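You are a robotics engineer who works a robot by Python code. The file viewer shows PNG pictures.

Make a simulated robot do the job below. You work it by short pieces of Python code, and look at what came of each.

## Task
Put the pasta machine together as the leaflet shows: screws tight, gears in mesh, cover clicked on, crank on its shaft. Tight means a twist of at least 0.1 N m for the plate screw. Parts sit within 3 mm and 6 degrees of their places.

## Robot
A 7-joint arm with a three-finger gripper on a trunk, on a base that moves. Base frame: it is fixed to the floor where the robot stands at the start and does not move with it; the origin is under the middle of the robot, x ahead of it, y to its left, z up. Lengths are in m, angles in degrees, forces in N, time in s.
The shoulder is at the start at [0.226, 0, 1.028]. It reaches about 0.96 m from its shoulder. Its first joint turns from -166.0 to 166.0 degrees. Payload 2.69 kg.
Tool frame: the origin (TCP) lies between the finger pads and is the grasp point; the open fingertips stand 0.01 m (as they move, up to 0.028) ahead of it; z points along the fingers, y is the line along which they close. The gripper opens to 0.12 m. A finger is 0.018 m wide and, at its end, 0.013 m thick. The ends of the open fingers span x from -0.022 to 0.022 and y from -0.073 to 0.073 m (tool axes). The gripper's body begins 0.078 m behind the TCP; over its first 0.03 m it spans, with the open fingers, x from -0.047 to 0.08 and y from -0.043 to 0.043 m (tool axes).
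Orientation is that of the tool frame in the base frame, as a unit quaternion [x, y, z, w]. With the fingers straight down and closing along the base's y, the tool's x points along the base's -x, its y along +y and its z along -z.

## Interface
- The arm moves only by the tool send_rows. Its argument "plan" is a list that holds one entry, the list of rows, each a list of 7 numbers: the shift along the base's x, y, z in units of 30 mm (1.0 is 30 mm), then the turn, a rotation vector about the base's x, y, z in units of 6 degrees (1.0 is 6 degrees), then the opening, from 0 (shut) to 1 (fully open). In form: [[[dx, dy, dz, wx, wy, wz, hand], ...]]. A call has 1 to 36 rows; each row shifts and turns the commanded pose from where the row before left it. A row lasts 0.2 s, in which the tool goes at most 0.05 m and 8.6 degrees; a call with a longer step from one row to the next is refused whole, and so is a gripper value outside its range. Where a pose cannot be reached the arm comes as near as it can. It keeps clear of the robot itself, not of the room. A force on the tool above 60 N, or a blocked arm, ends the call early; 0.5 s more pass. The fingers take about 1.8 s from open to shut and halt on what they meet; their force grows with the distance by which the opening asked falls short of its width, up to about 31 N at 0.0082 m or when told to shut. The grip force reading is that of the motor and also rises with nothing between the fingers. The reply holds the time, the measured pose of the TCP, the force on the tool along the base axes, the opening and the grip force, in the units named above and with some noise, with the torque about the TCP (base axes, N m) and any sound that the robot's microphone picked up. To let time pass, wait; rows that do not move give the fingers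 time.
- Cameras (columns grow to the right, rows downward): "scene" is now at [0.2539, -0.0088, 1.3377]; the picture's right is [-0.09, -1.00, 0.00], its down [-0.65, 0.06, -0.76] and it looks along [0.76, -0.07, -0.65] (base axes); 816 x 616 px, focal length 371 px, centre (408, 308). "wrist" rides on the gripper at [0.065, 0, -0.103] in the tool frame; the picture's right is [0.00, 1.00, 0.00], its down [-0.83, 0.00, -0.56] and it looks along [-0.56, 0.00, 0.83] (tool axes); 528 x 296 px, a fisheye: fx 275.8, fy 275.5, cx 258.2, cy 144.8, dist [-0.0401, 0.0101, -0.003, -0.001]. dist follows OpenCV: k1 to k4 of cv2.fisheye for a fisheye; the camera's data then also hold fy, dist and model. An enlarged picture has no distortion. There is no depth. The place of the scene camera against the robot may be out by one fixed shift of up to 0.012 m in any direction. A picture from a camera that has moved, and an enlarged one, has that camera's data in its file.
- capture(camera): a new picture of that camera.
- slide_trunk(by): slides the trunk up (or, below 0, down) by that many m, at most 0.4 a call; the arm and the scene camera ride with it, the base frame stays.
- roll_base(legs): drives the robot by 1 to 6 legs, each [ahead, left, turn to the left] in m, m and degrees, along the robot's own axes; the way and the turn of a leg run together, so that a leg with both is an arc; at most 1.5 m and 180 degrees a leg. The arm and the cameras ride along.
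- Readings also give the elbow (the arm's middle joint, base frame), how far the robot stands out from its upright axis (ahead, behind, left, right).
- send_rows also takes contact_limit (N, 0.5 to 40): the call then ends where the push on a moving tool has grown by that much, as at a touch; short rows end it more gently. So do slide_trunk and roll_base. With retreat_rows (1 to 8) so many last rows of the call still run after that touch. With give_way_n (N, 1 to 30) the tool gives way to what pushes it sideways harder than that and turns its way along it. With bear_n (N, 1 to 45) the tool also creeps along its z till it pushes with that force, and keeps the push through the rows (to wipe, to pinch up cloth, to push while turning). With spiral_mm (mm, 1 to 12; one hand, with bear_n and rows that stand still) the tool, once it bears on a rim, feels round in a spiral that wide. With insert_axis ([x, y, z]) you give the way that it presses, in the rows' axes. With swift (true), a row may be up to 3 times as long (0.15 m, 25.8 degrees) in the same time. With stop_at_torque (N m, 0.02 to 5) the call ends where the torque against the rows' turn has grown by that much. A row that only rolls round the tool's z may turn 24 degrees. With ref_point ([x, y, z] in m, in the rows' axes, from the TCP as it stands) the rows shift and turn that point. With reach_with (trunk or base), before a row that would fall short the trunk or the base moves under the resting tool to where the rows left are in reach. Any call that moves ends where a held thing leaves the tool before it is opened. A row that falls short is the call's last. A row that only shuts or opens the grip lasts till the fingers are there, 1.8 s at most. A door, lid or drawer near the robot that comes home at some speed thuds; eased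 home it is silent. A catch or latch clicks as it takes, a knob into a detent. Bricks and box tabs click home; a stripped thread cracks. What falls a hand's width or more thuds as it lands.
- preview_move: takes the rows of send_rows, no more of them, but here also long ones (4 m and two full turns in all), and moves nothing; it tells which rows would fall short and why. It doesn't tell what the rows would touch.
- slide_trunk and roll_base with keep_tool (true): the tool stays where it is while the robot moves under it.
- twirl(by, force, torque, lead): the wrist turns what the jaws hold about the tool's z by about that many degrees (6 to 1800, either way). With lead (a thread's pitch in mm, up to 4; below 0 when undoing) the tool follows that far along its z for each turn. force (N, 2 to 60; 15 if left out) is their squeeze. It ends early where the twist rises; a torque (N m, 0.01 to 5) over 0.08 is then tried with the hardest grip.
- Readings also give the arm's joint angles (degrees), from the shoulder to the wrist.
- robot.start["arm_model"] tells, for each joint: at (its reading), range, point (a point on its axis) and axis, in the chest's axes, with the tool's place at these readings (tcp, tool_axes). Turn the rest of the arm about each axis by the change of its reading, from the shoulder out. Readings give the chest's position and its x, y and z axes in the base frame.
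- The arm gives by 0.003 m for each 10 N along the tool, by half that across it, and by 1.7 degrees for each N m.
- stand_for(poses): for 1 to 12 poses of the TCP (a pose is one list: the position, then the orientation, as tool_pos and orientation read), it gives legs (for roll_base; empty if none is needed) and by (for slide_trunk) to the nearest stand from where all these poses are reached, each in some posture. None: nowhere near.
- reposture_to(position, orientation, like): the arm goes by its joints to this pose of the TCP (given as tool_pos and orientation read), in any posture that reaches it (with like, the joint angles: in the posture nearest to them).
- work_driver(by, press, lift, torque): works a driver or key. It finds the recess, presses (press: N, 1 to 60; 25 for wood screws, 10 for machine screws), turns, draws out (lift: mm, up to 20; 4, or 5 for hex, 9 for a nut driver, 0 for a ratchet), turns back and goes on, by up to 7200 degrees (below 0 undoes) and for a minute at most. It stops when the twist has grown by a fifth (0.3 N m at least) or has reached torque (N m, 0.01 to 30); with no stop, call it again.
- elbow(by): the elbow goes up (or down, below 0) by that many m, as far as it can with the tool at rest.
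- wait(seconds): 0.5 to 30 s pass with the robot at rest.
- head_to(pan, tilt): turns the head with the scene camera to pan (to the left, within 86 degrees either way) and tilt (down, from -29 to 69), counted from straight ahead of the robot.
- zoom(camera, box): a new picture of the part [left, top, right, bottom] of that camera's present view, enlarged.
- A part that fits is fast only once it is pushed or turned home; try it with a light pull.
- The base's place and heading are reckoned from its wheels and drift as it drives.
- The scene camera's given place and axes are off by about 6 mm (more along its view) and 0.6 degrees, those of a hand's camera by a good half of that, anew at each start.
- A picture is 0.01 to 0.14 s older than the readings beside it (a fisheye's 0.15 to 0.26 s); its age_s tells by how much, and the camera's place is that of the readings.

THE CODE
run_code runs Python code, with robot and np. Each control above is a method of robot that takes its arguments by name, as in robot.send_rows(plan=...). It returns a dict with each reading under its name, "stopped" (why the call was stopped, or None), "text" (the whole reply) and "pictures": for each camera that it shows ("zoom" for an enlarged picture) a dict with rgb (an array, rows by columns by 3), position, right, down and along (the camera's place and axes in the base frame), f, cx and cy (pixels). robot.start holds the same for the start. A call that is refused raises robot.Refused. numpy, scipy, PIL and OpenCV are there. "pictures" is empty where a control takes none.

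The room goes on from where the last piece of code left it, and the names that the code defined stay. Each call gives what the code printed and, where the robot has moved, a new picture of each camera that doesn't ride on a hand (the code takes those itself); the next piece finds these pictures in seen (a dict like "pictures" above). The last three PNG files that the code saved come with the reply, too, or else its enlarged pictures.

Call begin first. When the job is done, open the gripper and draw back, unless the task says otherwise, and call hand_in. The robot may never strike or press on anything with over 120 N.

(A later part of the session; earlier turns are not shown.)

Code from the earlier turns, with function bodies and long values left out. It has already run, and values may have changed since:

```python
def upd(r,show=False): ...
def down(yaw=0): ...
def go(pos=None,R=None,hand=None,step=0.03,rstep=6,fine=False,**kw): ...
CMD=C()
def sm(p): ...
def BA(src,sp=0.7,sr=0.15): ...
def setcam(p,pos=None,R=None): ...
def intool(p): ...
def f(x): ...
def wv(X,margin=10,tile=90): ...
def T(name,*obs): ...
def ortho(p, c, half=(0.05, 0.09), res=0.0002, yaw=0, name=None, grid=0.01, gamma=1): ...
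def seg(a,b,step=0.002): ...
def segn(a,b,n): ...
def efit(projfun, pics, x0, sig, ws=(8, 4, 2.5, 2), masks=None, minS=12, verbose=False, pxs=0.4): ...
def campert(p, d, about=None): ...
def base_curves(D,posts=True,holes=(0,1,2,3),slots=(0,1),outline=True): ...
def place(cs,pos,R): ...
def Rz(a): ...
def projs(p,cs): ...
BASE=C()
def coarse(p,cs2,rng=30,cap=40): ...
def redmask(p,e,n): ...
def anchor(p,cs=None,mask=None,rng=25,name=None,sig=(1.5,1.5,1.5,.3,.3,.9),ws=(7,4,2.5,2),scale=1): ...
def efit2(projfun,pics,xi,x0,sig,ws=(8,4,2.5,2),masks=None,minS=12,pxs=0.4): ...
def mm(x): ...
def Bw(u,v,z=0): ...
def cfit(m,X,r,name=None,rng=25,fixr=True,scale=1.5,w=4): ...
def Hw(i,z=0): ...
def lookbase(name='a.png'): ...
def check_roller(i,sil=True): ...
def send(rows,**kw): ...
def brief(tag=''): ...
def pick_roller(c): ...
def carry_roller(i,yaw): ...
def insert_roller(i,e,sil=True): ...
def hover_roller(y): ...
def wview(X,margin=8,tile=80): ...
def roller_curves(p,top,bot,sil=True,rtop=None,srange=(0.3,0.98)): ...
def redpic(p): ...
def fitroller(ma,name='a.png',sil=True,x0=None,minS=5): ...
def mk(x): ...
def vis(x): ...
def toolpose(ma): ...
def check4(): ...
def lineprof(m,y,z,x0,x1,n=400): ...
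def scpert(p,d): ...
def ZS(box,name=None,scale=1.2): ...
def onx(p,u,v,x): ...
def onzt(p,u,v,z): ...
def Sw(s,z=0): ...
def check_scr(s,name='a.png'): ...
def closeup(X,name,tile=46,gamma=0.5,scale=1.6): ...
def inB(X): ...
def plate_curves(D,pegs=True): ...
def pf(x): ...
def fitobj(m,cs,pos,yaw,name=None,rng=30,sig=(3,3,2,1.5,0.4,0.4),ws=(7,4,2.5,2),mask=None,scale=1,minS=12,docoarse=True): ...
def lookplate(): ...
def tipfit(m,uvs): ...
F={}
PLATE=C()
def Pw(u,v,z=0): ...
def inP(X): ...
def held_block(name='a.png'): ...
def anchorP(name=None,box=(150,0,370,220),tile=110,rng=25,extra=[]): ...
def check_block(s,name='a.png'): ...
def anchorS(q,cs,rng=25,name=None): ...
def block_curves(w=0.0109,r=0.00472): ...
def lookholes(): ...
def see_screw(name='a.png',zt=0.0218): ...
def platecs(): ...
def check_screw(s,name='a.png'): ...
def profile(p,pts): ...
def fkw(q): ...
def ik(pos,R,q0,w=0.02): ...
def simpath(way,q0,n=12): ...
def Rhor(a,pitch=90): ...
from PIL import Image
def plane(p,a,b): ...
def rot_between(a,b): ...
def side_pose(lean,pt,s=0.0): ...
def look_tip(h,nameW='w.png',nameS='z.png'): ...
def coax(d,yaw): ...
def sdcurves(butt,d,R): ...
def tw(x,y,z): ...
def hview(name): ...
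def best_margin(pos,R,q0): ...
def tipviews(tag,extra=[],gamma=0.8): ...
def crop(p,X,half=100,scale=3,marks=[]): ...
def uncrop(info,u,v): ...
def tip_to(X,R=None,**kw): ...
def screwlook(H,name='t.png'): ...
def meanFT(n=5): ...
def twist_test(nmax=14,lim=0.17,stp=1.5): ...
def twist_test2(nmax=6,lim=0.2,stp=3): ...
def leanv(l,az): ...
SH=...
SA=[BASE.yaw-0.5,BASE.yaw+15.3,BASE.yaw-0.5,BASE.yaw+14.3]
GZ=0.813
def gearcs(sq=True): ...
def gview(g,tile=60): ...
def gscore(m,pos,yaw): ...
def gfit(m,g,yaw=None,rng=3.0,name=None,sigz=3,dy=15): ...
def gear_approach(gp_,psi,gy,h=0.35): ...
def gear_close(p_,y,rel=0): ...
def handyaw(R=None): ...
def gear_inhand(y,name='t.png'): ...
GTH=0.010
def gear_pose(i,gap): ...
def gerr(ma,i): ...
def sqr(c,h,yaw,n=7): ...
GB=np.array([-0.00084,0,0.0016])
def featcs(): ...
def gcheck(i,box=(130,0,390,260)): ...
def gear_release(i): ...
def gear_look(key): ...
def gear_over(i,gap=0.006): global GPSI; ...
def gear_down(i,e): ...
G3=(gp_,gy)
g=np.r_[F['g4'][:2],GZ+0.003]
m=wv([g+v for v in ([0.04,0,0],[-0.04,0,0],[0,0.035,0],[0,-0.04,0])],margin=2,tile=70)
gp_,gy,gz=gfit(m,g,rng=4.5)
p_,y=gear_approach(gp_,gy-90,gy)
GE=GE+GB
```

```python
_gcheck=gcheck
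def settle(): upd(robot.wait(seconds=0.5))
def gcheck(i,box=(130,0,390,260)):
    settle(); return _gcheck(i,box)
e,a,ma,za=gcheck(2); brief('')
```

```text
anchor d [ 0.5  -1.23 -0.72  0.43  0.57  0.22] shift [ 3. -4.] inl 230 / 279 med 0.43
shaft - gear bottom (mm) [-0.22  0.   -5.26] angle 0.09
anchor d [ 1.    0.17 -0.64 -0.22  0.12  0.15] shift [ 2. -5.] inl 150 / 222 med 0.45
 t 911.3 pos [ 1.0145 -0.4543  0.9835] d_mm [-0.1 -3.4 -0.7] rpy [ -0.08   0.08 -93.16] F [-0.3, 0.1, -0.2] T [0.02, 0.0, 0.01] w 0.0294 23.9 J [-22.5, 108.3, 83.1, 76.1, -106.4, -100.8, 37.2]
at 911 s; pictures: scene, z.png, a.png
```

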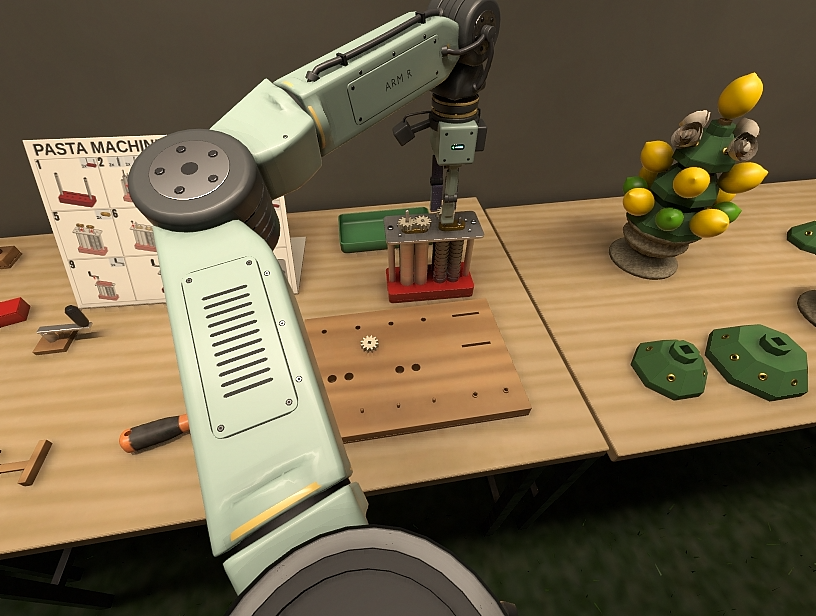

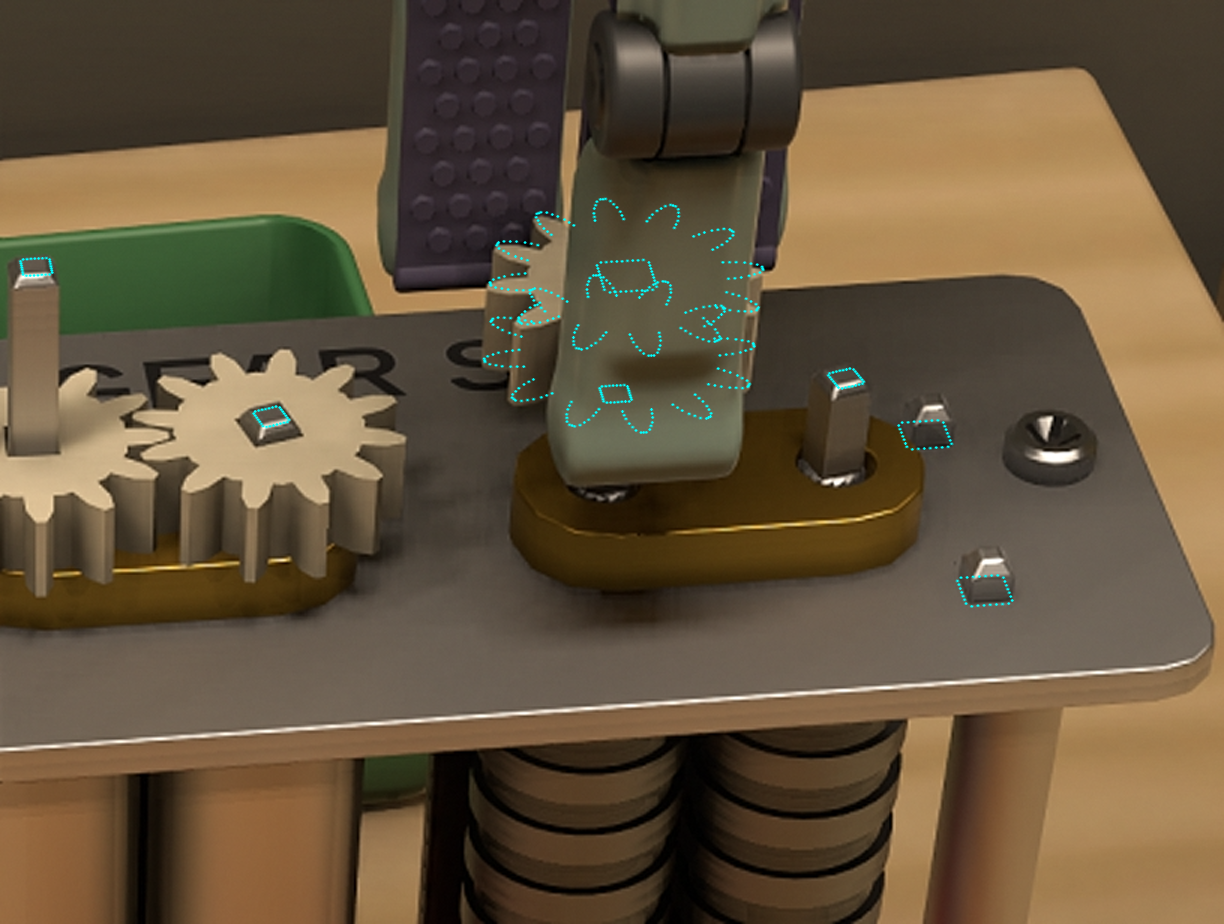

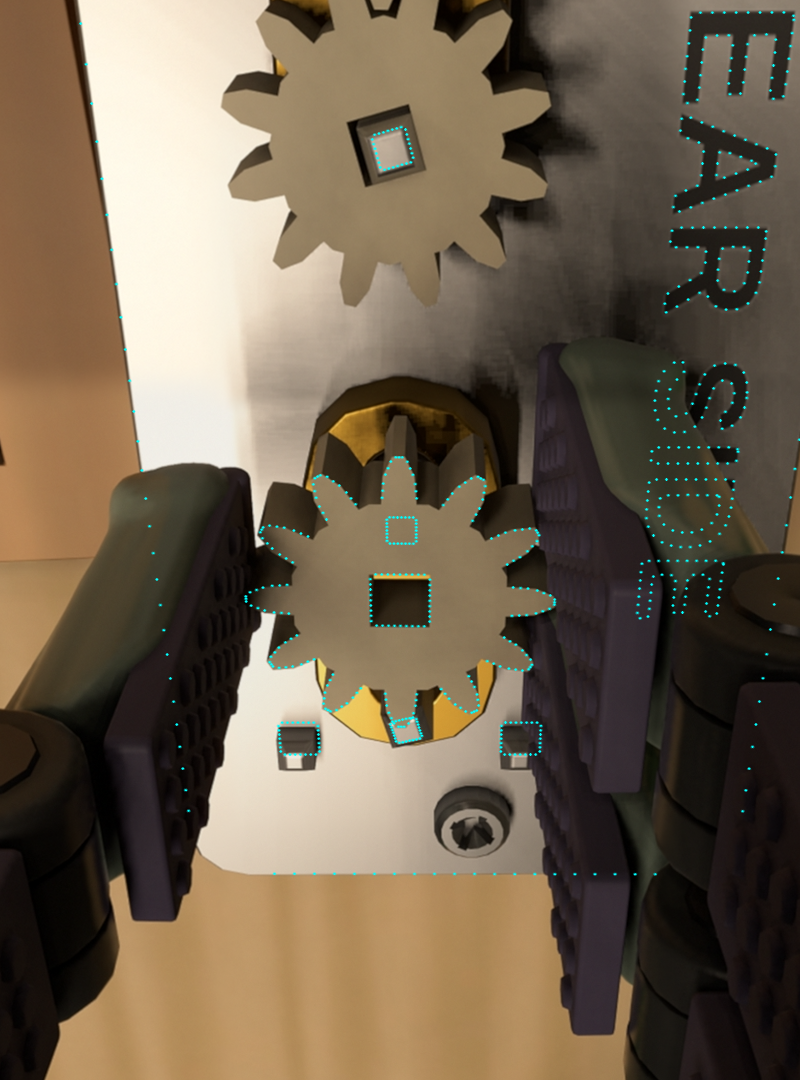

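```python
e,a,ma,za=gear_down(2,e)
```

```text
expected seat z 0.9677341510498462
STOPPED: stopped in row 20: the force on the tool changed by as much as was ask
seat t 915.8 pos [ 1.0141 -0.4542  0.9668] d_mm [-0.5 -3.3  0. ] rpy [ -0.08   0.08 -93.16] F [-0.5, 0.5, 1.0] T [-0.01, 0.02, -0.02] w 0.0294 23.5 J [-22.7, 106.8, 83.5, 77.3, -105.3, -99.8, 36.6]
above seat mm -0.9341510498461769
anchor d [ 0.53 -2.05  0.79  0.42  0.52  0.18] shift [ -1. -18.] inl 213 / 272 med 0.45
shaft - gear bottom (mm) [-0.27  0.83 10.62] angle 0.12
anchor d [ 0.85  0.29 -0.69 -0.24  0.12  0.16] shift [ 2. -5.] inl 121 / 206 med 0.45
at 916 s; pictures: scene, z.png, a.png
```

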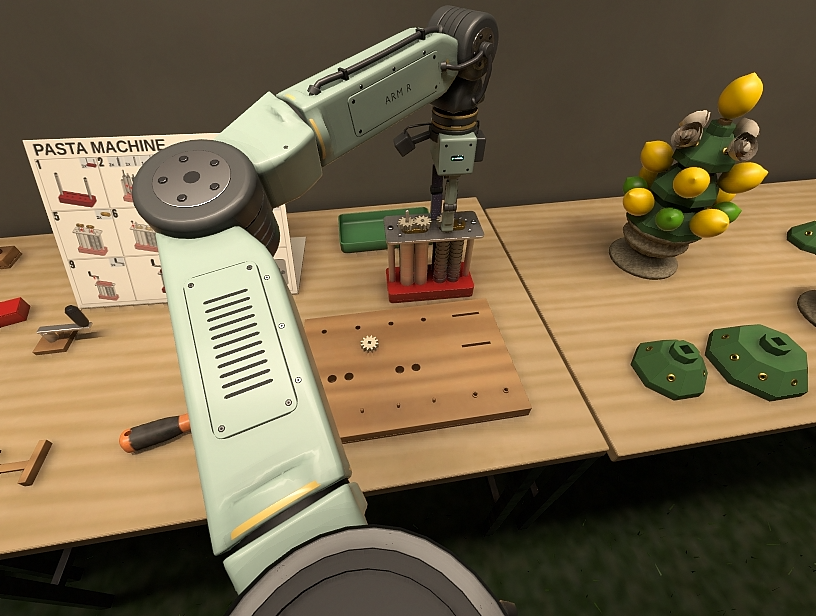

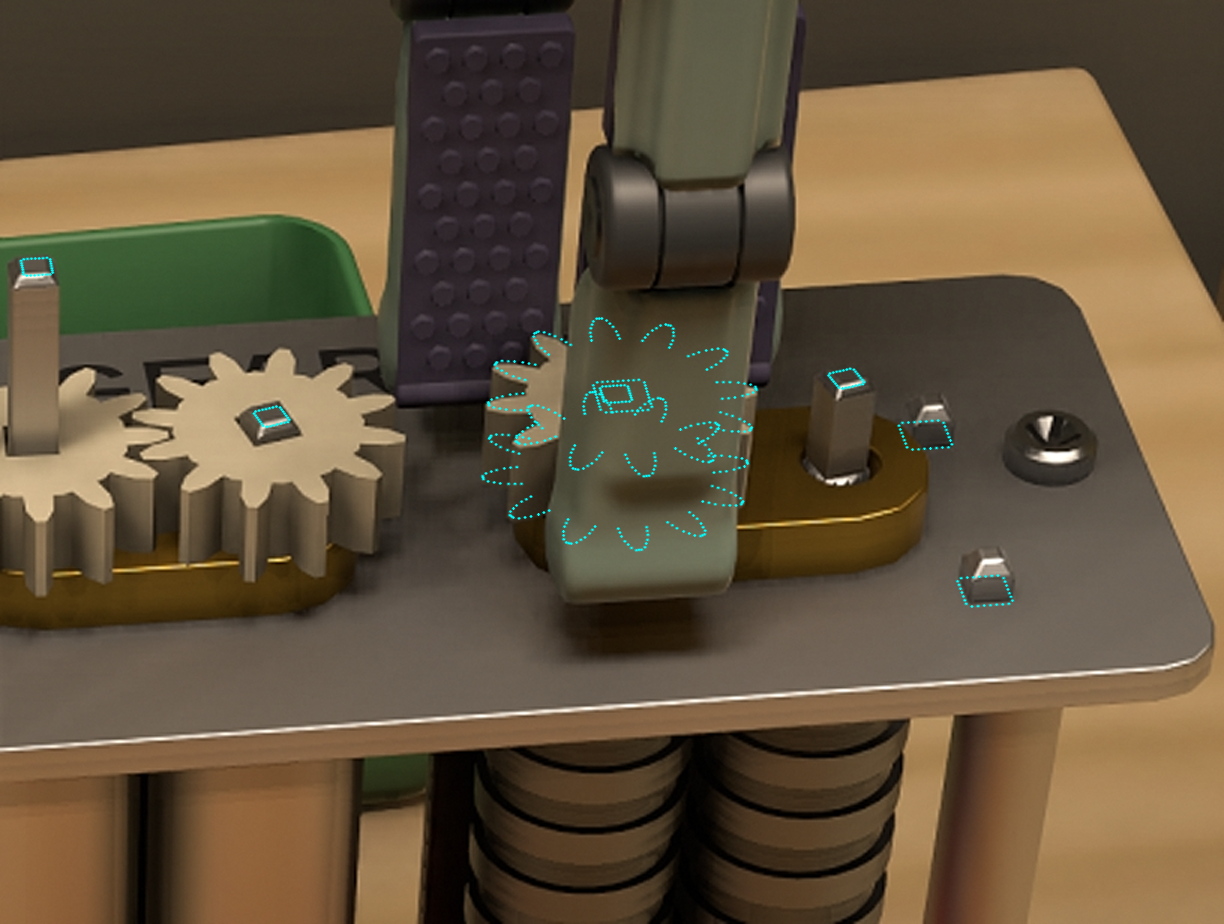

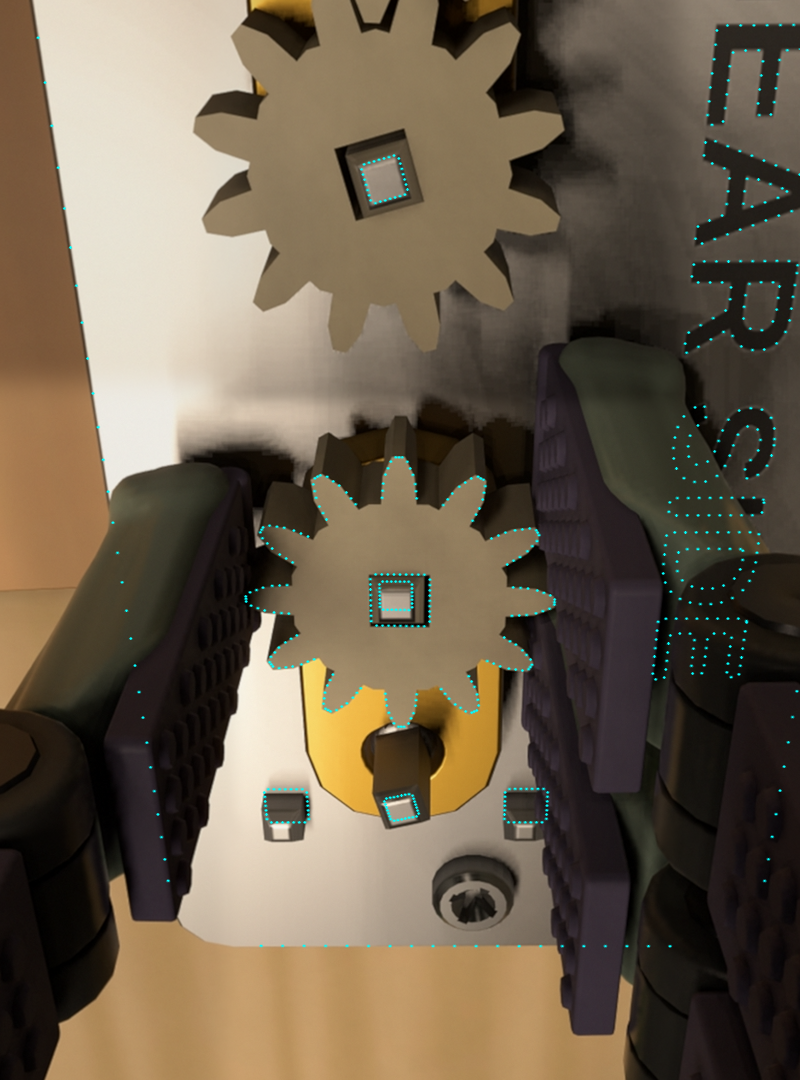

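```python
gear_release(2)
gp_,gy=G3
go([0.90,-0.40,1.012],step=0.03)
go([gp_[0],gp_[1],0.90],down(gy-30),hand=0.35,step=0.025); brief('over g3')
p_,y=gear_approach(gp_,gy-30,gy)
GE,GR=gear_close(p_,y)
GE=GE+GB
go([0.86,-0.33,0.97],step=0.025)
e,a,ma,za=gear_over(3)
```

```text
NOTE: ['mean force: [0.13, -0.02, 0.03]']
  NOTE: ['mean force: [0.17, 0.11, 0.59]']
open t 917.8 pos [ 1.0141 -0.4542  0.9668] d_mm [-0.5 -3.3  0. ] rpy [ -0.08   0.08 -93.16] F [0.0, 0.3, 0.6] T [0.01, 0.01, 0.0] w 0.0424 0.0 J [-22.7, 106.8, 83.5, 77.3, -105.3, -99.8, 36.6]
up t 919.7 pos [ 1.0149 -0.4549  1.0146] d_mm [ 0.3 -4.   2.6] rpy [ -0.08   0.08 -93.16] F [0.3, 0.1, -0.1] T [-0.01, 0.0, 0.0] w 0.0424 0.1 J [-21.1, 109.6, 80.6, 72.8, -106.5, -104.3, 38.1]
anchor d [ 0.81 -2.16  0.71  0.34  0.37  0.13] shift [ -2. -14.] inl 284 / 297 med 0.3
gear [ 1.0158 -0.4527  0.9501] at z [ 1.0157 -0.4538  0.9474] yaw -2.7 inl 203 / 211 tool [-1.69  1.31 61.89]
gear-top vs expected mm [0.4  0.81 2.66] angle vs base -0.3
over g3 t 923.3 pos [ 0.874  -0.3033  0.9004] d_mm [ 1.4 -5.6  0.4] rpy [  0.1    0.05 -49.03] F [0.2, 0.7, -0.3] T [0.01, -0.02, -0.02] w 0.0424 0.0 J [-58.6, 106.3, 81.4, 118.8, -108.2, -89.4, -12.1]
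pre t 924.4 pos [ 0.8723 -0.3001  0.8588] d_mm [ 0.4 -1.8  0.8] rpy [  0.1    0.05 -49.18] F [0.1, -0.3, -0.4] T [0.0, 0.04, -0.01] w 0.0424 0.1 J [-58.5, 103.4, 86.3, 120.9, -103.3, -86.3, -13.0]
gear [ 0.8718 -0.2974  0.8134] at z [ 0.8703 -0.2954  0.8187] yaw -18.6 inl 206 / 216 tool [ 0.75  0.46 44.6 ]
STOPPED: stopped in row 11: the force on the tool changed by as much as was ask
touch t 928.1 pos [ 0.8712 -0.3011  0.8325] d_mm [ 0.1 -3.1  0. ] rpy [  0.1    0.05 -48.57] F [-0.2, 0.2, 0.3] T [0.02, 0.02, -0.02] w 0.0424 0.0 J [-58.3, 101.7, 89.7, 121.8, -100.1, -84.2, -14.2]
gear [ 0.8721 -0.2966  0.8147] at z [ 0.8721 -0.2967  0.8145] yaw -18.9 inl 197 / 216 tool [ 0.4   1.61 17.76]
centred t 928.5 pos [ 0.8728 -0.2999  0.8328] d_mm [ 1.2 -2.7 -0.5] rpy [  0.1    0.05 -48.57] F [-0.1, 0.3, 0.1] T [0.02, 0.0, 0.01] w 0.0424 0.0 J [-58.3, 101.7, 89.6, 121.6, -100.2, -84.3, -13.9]
  NOTE: ['mean force: [0.23, 0.02, 0.29]']
  NOTE: ['mean force: [0.04, -0.11, 0.13]']
closed t 930.1 pos [ 0.874  -0.2999  0.8335] d_mm [ 2.4 -2.7  0.2] rpy [  0.1    0.05 -48.57] F [-0.4, 0.3, 0.2] T [-0.01, 0.0, -0.01] w 0.0292 23.7 J [-58.2, 101.7, 89.6, 121.4, -100.2, -84.3, -13.9]
lifted t 931.4 pos [ 0.8706 -0.3003  0.8641] d_mm [-1.  -3.1  0.8] rpy [  0.05  -0.1  -48.52] F [-0.5, 0.9, -0.2] T [0.04, 0.01, 0.0] w 0.0292 23.7 J [-58.7, 103.3, 85.6, 120.9, -103.5, -87.0, -13.5]
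gear [ 0.8714 -0.2956  0.8447] at z [ 0.8714 -0.2956  0.8448] yaw -18.9 inl 168 / 186 tool [ 1.31  0.92 18.59]
in hand [ 1.31  0.92 18.59] rel 29.68
-108.05393632553604 [ 1.0134 -0.4803  0.9848]
over t 939.5 pos [ 1.014  -0.4823  0.9842] d_mm [ 0.6 -3.  -0.6] rpy [   0.07    0.09 -107.82] F [0.0, -0.1, 0.2] T [0.02, 0.01, 0.03] w 0.0292 24.0 J [-18.1, 105.8, 80.5, 73.6, -102.8, -103.3, 49.9]
anchor d [ 1.72 -1.81 -1.81  0.43  0.42  0.56] shift [-10.  -4.] inl 205 / 228 med 0.42
shaft - gear bottom (mm) [-1.5   0.57 -4.19] angle -0.26
anchor d [ 0.44 -0.16 -0.85 -0.08  0.05  0.08] shift [ 1. -5.] inl 134 / 213 med 0.61
at 940 s; pictures: scene, t.png, z.png, a.png
```

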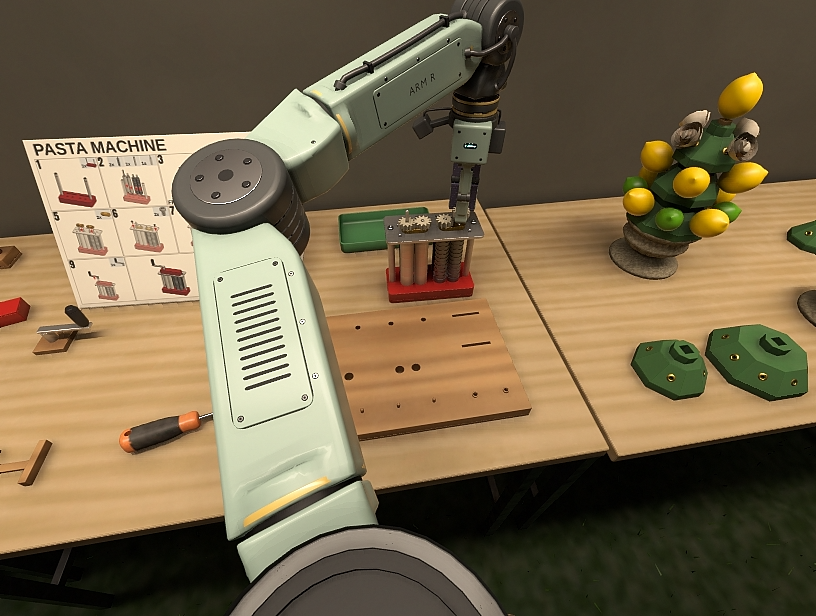

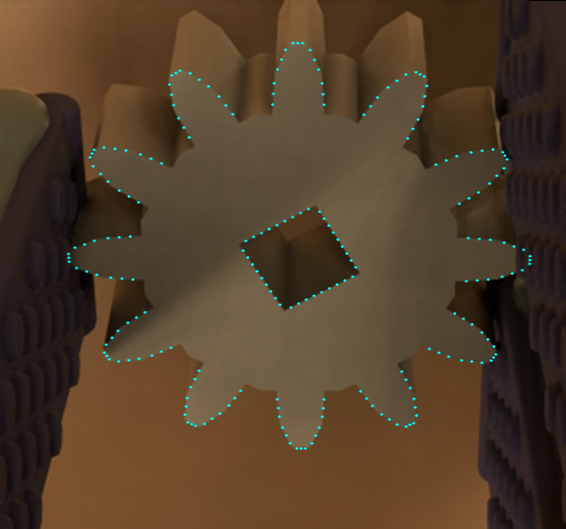

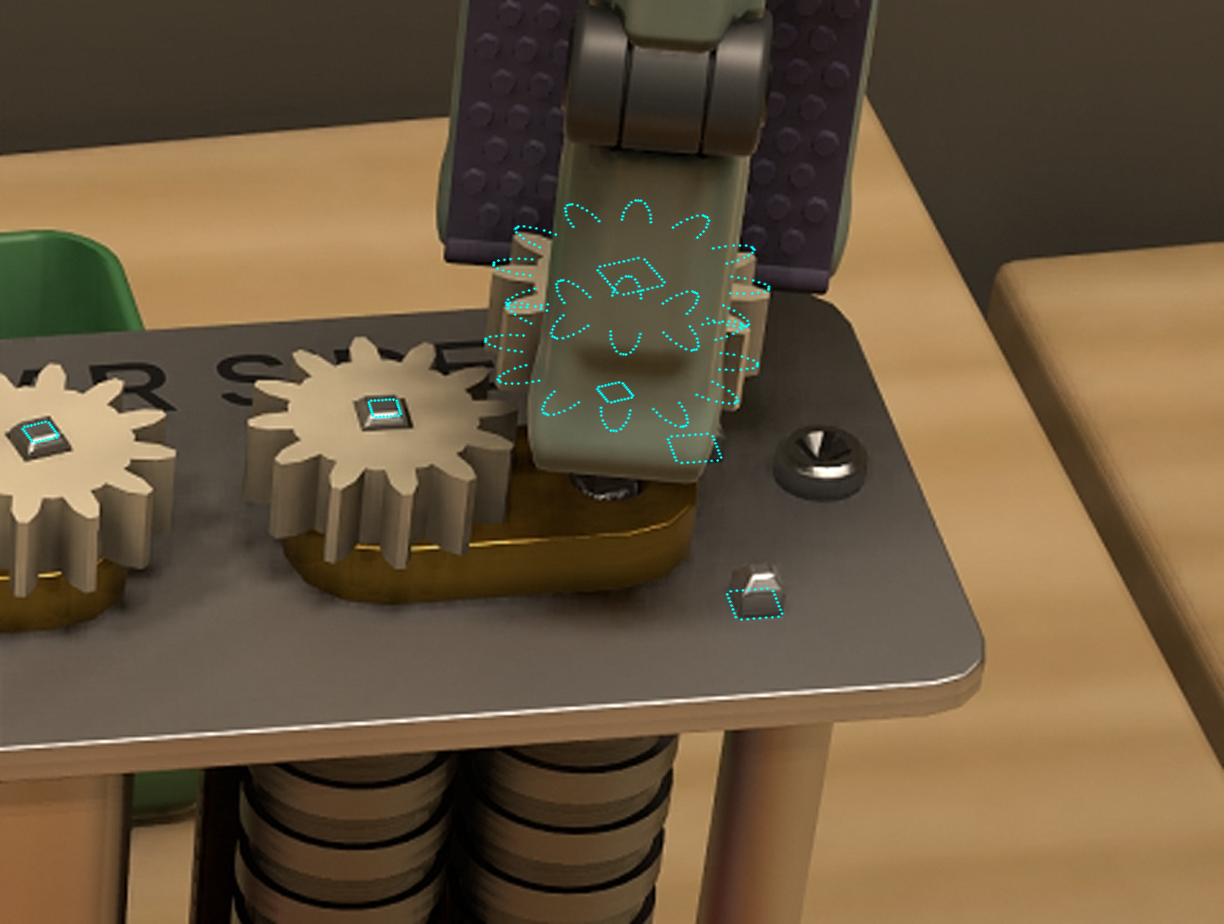

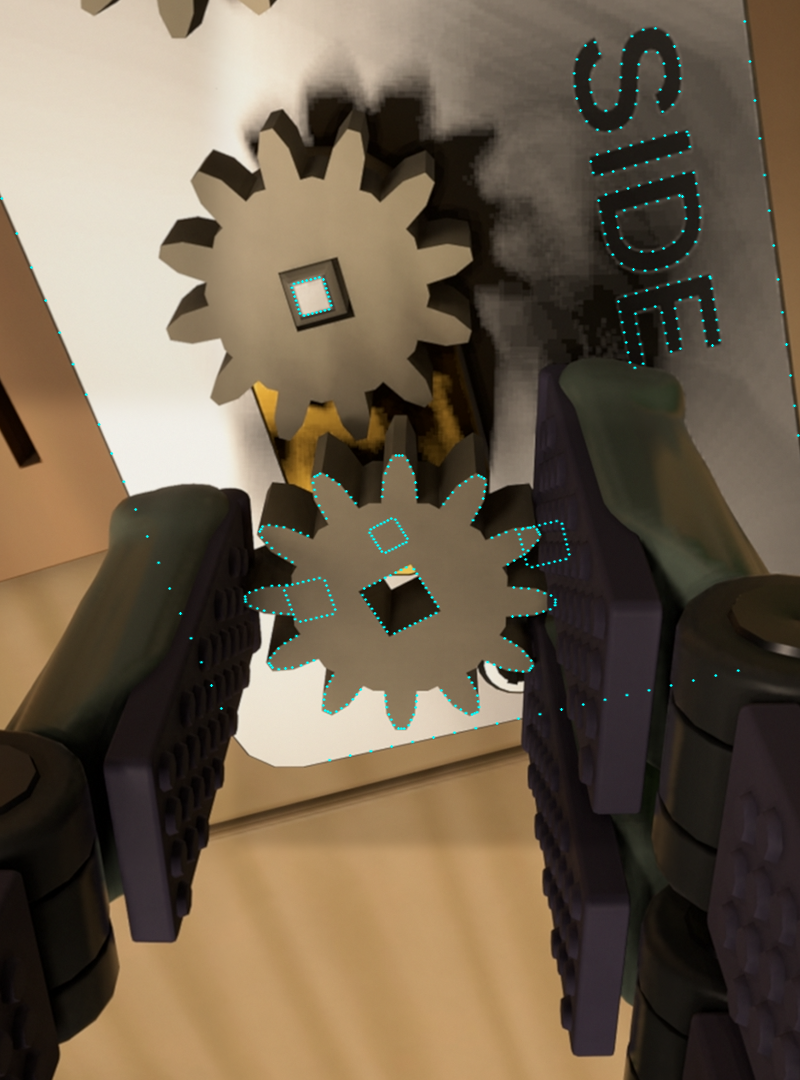

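```python
for k in range(4):
    go(CMD.p+[e[0]*0.8,e[1]*0.8,-0.0007 if k==0 else 0],step=0.002,contact_limit=2.5); brief('corr')
    settle(); ma=anchorP(None,box=(130,0,390,260),tile=90); e,a=gerr(ma,3)
    if np.abs(e[:2]).max()<0.0007: break
if np.abs(e[:2]).max()<0.0007:
    e,a,ma,za=gear_down(3,e)
```

```text
corr t 940.8 pos [ 1.0126 -0.4825  0.9836] d_mm [ 0.4 -3.7 -0.5] rpy [   0.07    0.09 -107.82] F [0.3, 0.0, 0.7] T [-0.01, 0.04, 0.01] w 0.0292 23.8 J [-18.4, 106.7, 81.4, 74.0, -104.0, -102.5, 49.9]
anchor d [ 1.58 -1.94 -1.81  0.44  0.41  0.56] shift [-9. -4.] inl 206 / 235 med 0.37
shaft - gear bottom (mm) [-0.16  0.24 -3.48] angle -0.26
expected seat z 0.9694593475300115
STOPPED: stopped in row 17: the force on the tool changed by as much as was ask
seat t 945.2 pos [ 1.0126 -0.4821  0.9677] d_mm [ 0.4 -3.3  0. ] rpy [   0.07    0.09 -107.82] F [0.2, -0.9, -0.1] T [-0.01, -0.01, -0.03] w 0.0292 24.1 J [-18.7, 105.4, 81.7, 75.0, -103.0, -101.7, 49.5]
above seat mm -1.7593475300115013
anchor d [ 2.3  -1.93  0.64  0.43  0.41  0.55] shift [-22.  -9.] inl 197 / 232 med 0.42
shaft - gear bottom (mm) [-0.89  0.23 10.5 ] angle -0.25
anchor d [ 0.67 -0.19 -0.88 -0.13  0.08  0.12] shift [ 1. -5.] inl 112 / 203 med 0.78
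at 946 s; pictures: scene, z.png, a.png
```

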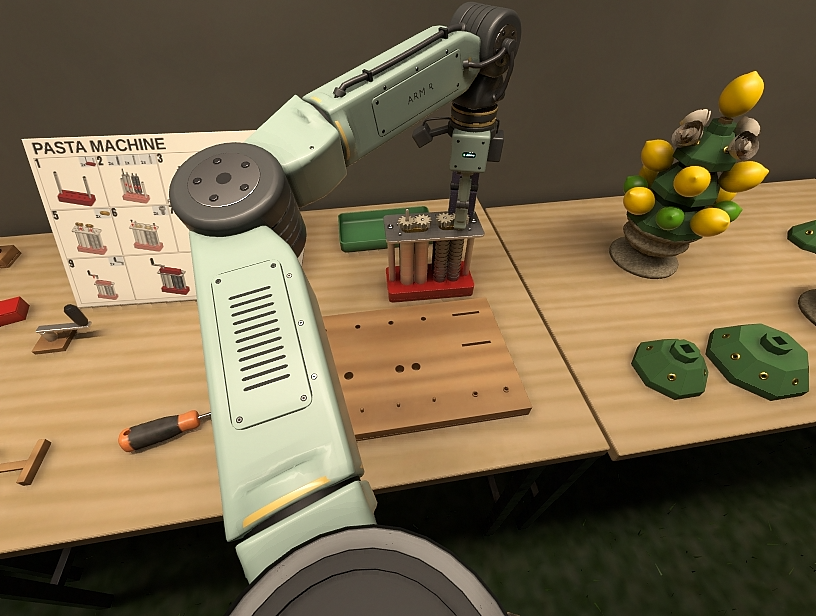

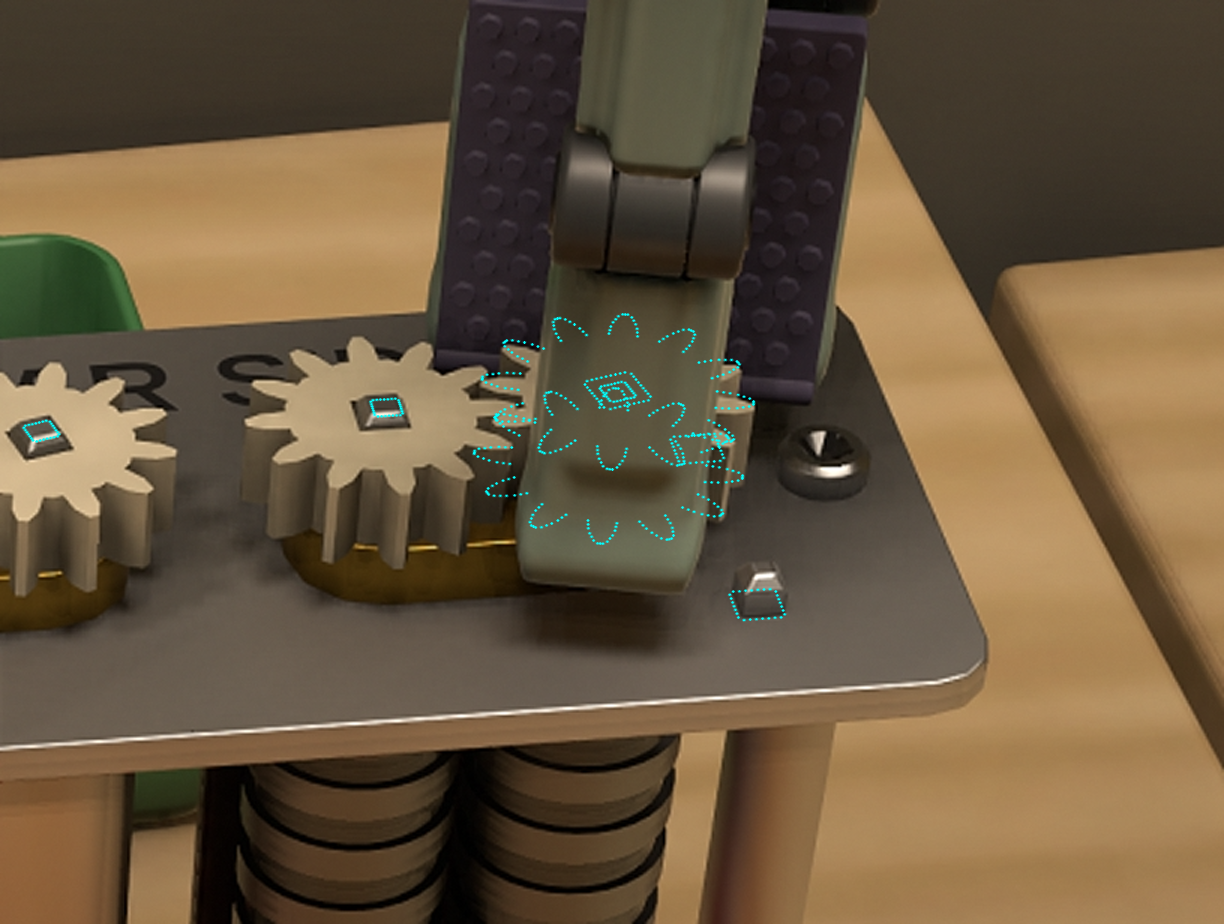

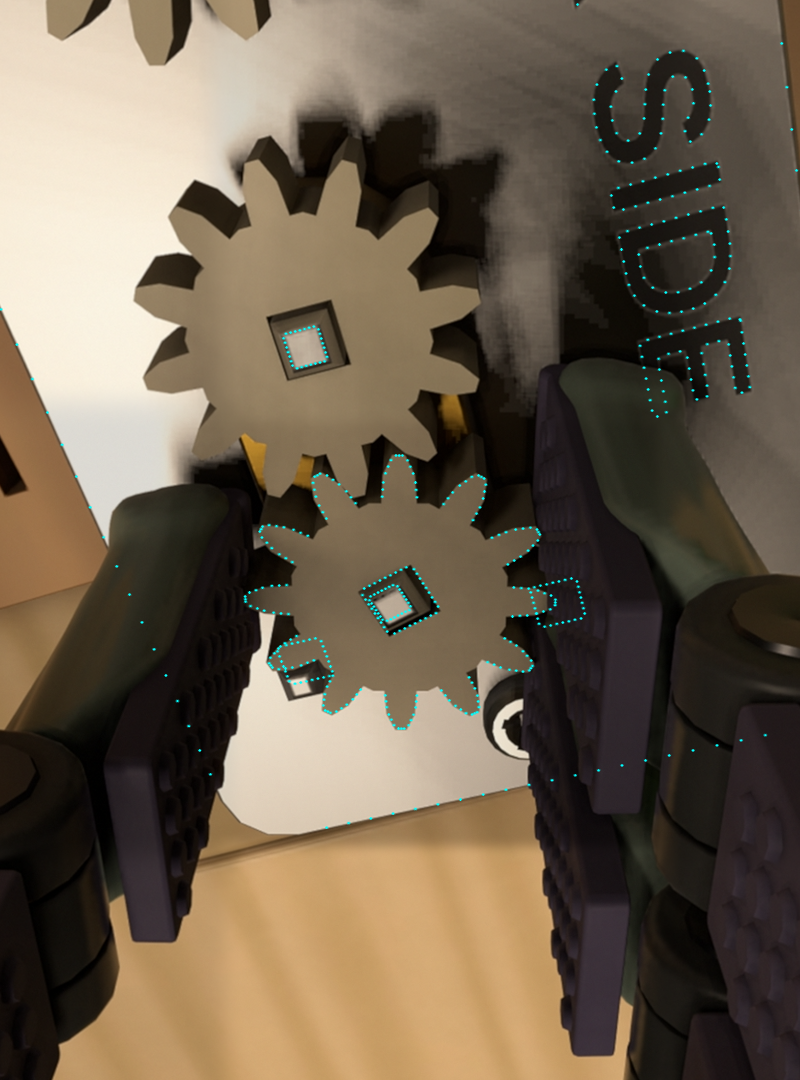

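```python
gear_release(3)
go([1.045,-0.434,1.025],down(-2.3),hand=0.3,rstep=7); settle(); brief('over')
ma=anchorP(None,box=(110,0,410,200),tile=75); MTOP=ma
for i in range(4):
    g=np.r_[SH[i][:2],PLATE.p[2]+0.008+GTH]
    p_,y,pz=gfit(ma,g,SA[i],rng=0.75,dy=6); print('   ',i,inP(pz).round(2),'angle',round(y-BASE.yaw,1))
o=ortho(ma,Pw(-7.5,0,18),half=(0.03,0.085),res=0.00011,yaw=PLATE.yaw,grid=0.01,name='t.png',gamma=0.8)
zs=ZS([375,195,495,305],'z.png',scale=1.5)
```

```text
NOTE: ['mean force: [-0.19, 0.04, -0.11]']
  NOTE: ['mean force: [0.11, -0.01, -0.15]']
open t 946.9 pos [ 1.0126 -0.4821  0.9677] d_mm [ 0.4 -3.3  0. ] rpy [   0.07    0.09 -107.82] F [0.5, 0.2, 0.2] T [-0.03, 0.02, -0.01] w 0.0428 0.1 J [-18.7, 105.4, 81.7, 75.0, -103.0, -101.7, 49.5]
up t 948.9 pos [ 1.015  -0.4805  1.0127] d_mm [ 2.8 -1.7  0.7] rpy [   0.07    0.09 -107.82] F [0.4, -0.9, -0.2] T [-0.04, 0.03, 0.01] w 0.0428 0.2 J [-17.2, 108.2, 79.0, 70.5, -104.1, -106.0, 51.2]
anchor d [ 2.12 -0.91  1.38  0.42  0.36  0.55] shift [-12.   2.] inl 230 / 245 med 0.25
gear [ 1.0152 -0.4797  0.9499] at z [ 1.0149 -0.4806  0.9474] yaw 12.5 inl 198 / 216 tool [ 0.17  3.18 62.09]
gear-top vs expected mm [0.85 0.47 2.46] angle vs base 14.9
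over t 953.1 pos [ 1.0457 -0.4371  1.0258] d_mm [ 0.7 -3.1  0.8] rpy [-0.12  0.11 -2.29] F [-0.5, 0.0, -0.7] T [0.02, -0.02, -0.01] w 0.0363 0.1 J [-19.1, 113.8, 87.4, 63.2, -110.6, -102.6, -44.4]
anchor d [ 1.44 -0.95  0.06 -0.07  0.11  0.45] shift [  7. -10.] inl 360 / 390 med 0.23
gear [ 1.0172 -0.3876  0.95  ] at z [ 1.0178 -0.387   0.9474] yaw -4.7 inl 191 / 199 tool [29.61 45.2  74.99]
    0 [-7.6 47.2 18. ] angle -2.4
gear [ 1.0158 -0.4142  0.9501] at z [ 1.0163 -0.414   0.9474] yaw 12.8 inl 209 / 216 tool [30.02 18.61 74.93]
    1 [-8.1 20.2 18. ] angle 15.2
gear [ 1.015  -0.453   0.9497] at z [ 1.0155 -0.4533  0.9474] yaw -2.6 inl 212 / 216 tool [ 29.19 -20.17  75.27]
    2 [ -7.4 -19.2  18. ] angle -0.3
gear [ 1.0143 -0.4798  0.9497] at z [ 1.0148 -0.4805  0.9474] yaw 12.6 inl 200 / 209 tool [ 28.81 -47.    75.34]
    3 [ -7.1 -46.3  18. ] angle 15.0
at 953 s; pictures: scene, a.png, t.png, z.png
```

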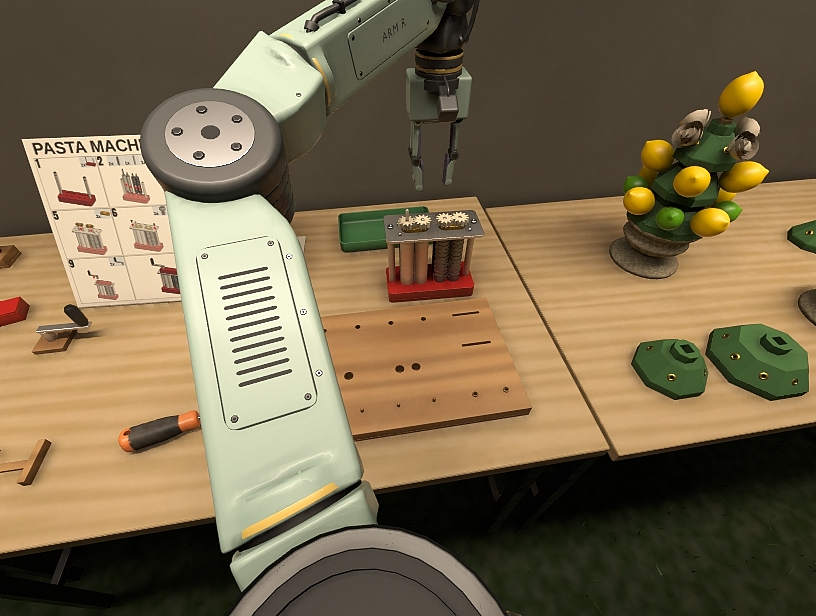

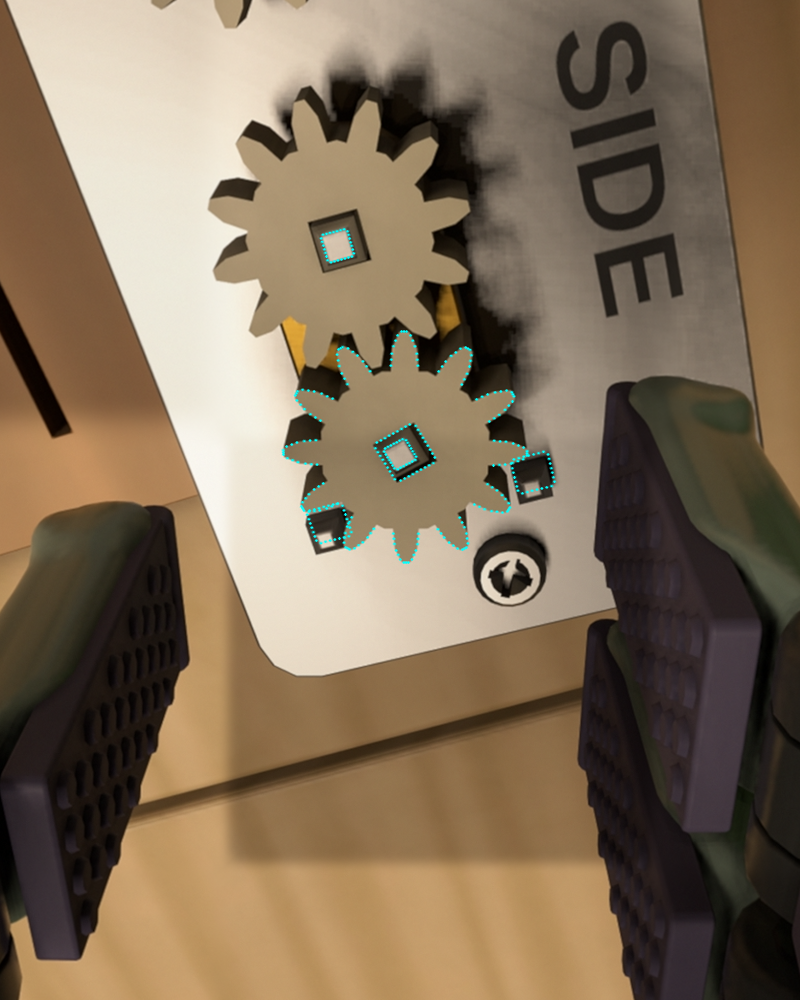

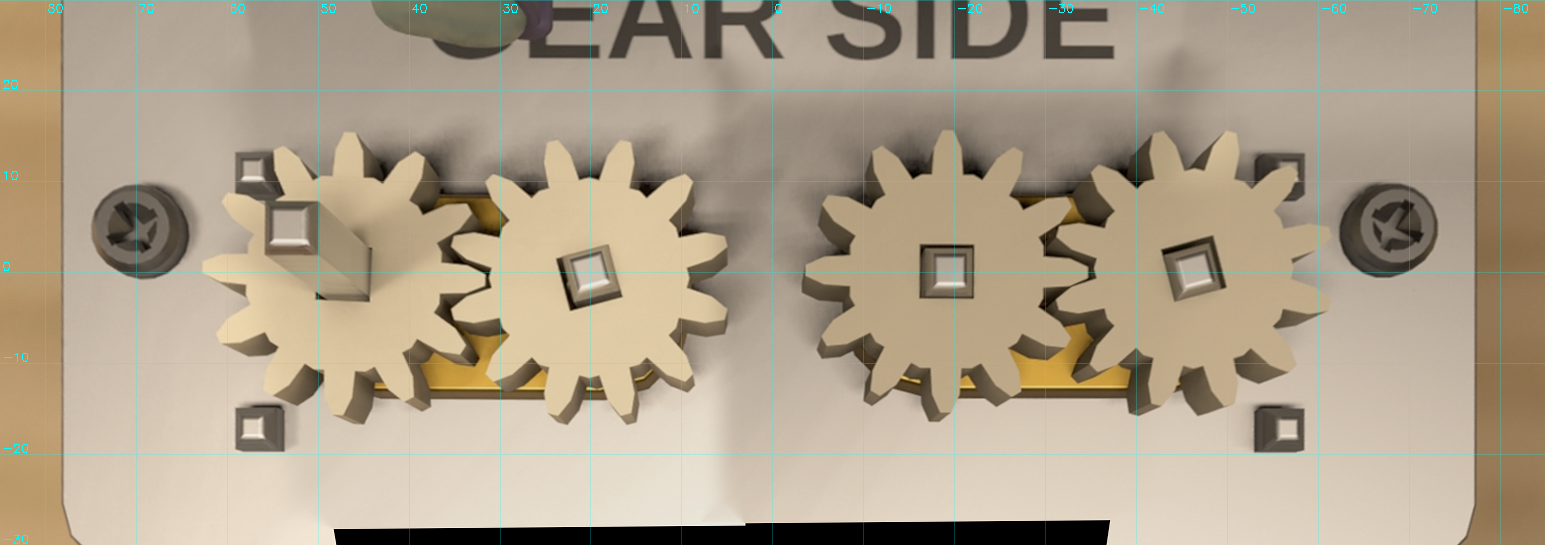

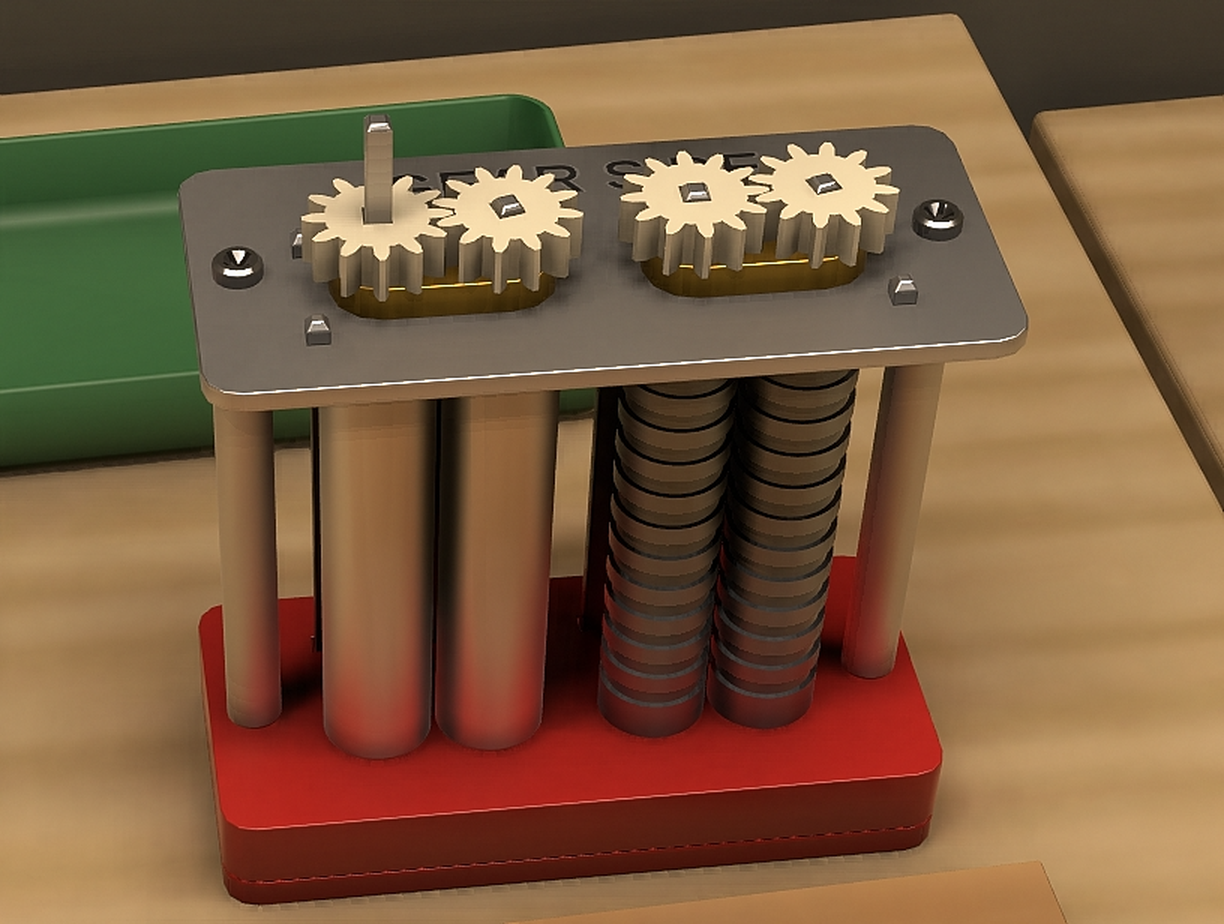

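```python
go([0.85,-0.40,1.03],down(-45),rstep=7); brief('park')
r=upd(robot.head_to(pan=40,tilt=38))
s=robot.capture(camera='scene')['pictures']['scene']; Image.fromarray(s['rgb']).save('s.png')
def q4(R): return list(map(float,R.as_quat()))
poses=[[1.05,0.40,0.82]+q4(down(-90)),[0.98,0.21,0.84]+q4(down(90)),[1.017,-0.434,1.02]+q4(down(-92)),[1.017,-0.434,0.96]+q4(down(-92))]
r=robot.stand_for(poses=poses); print(r['text'])
for (bx,by) in ((0.238,-0.02),(0.28,-0.02),(0.30,0.0)):
    sh=np.array([bx-0.2384,by+0.2815,0])
    print(bx,by)
    for p,q0 in (([1.05,0.40,0.83],[-70,95,85,60,-95,-90,40]),([1.017,-0.434,1.02],[0,110,85,55,-105,-100,20])):
        x,e=best_margin(np.array(p)-sh,down(-92),q0); print('   ',x.round(0),round(e,2))
```

```text
park t 954.9 pos [ 0.85   -0.4004  1.0314] d_mm [-0.  -0.4  1.4] rpy [  0.34  -0.23 -45.18] F [-0.3, -0.6, 0.3] T [0.04, -0.02, -0.02] w 0.0363 0.1 J [-43.9, 113.0, 67.3, 109.5, -119.5, -101.7, -28.0]
legs: [[0.225, 0.225, 0.0]]
by: 0.0
0.238 -0.02
    [-4.1000e+01  9.4000e+01  9.4000e+01  1.1000e+01 -9.5000e+01 -9.3000e+01  1.2200e+02 -2.2177e+14] 0.05
    [ 3.100e+01  1.110e+02  1.100e+02  1.100e+01 -1.130e+02 -1.060e+02  4.900e+01 -7.036e+14] 0.99
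0.28 -0.02
    [ -60.   98.   99.   46. -102.  -89.  107.   26.] 0.0
    [  18.  113.   95.   40. -109. -104.   33.   11.] 0.0
0.3 0.0
    [ -66.   98.   96.   59. -100.  -89.  100.   26.] 0.0
    [  20.  113.   95.   42. -109. -104.   30.   11.] 0.0
at 956 s; pictures: scene, s.png
```

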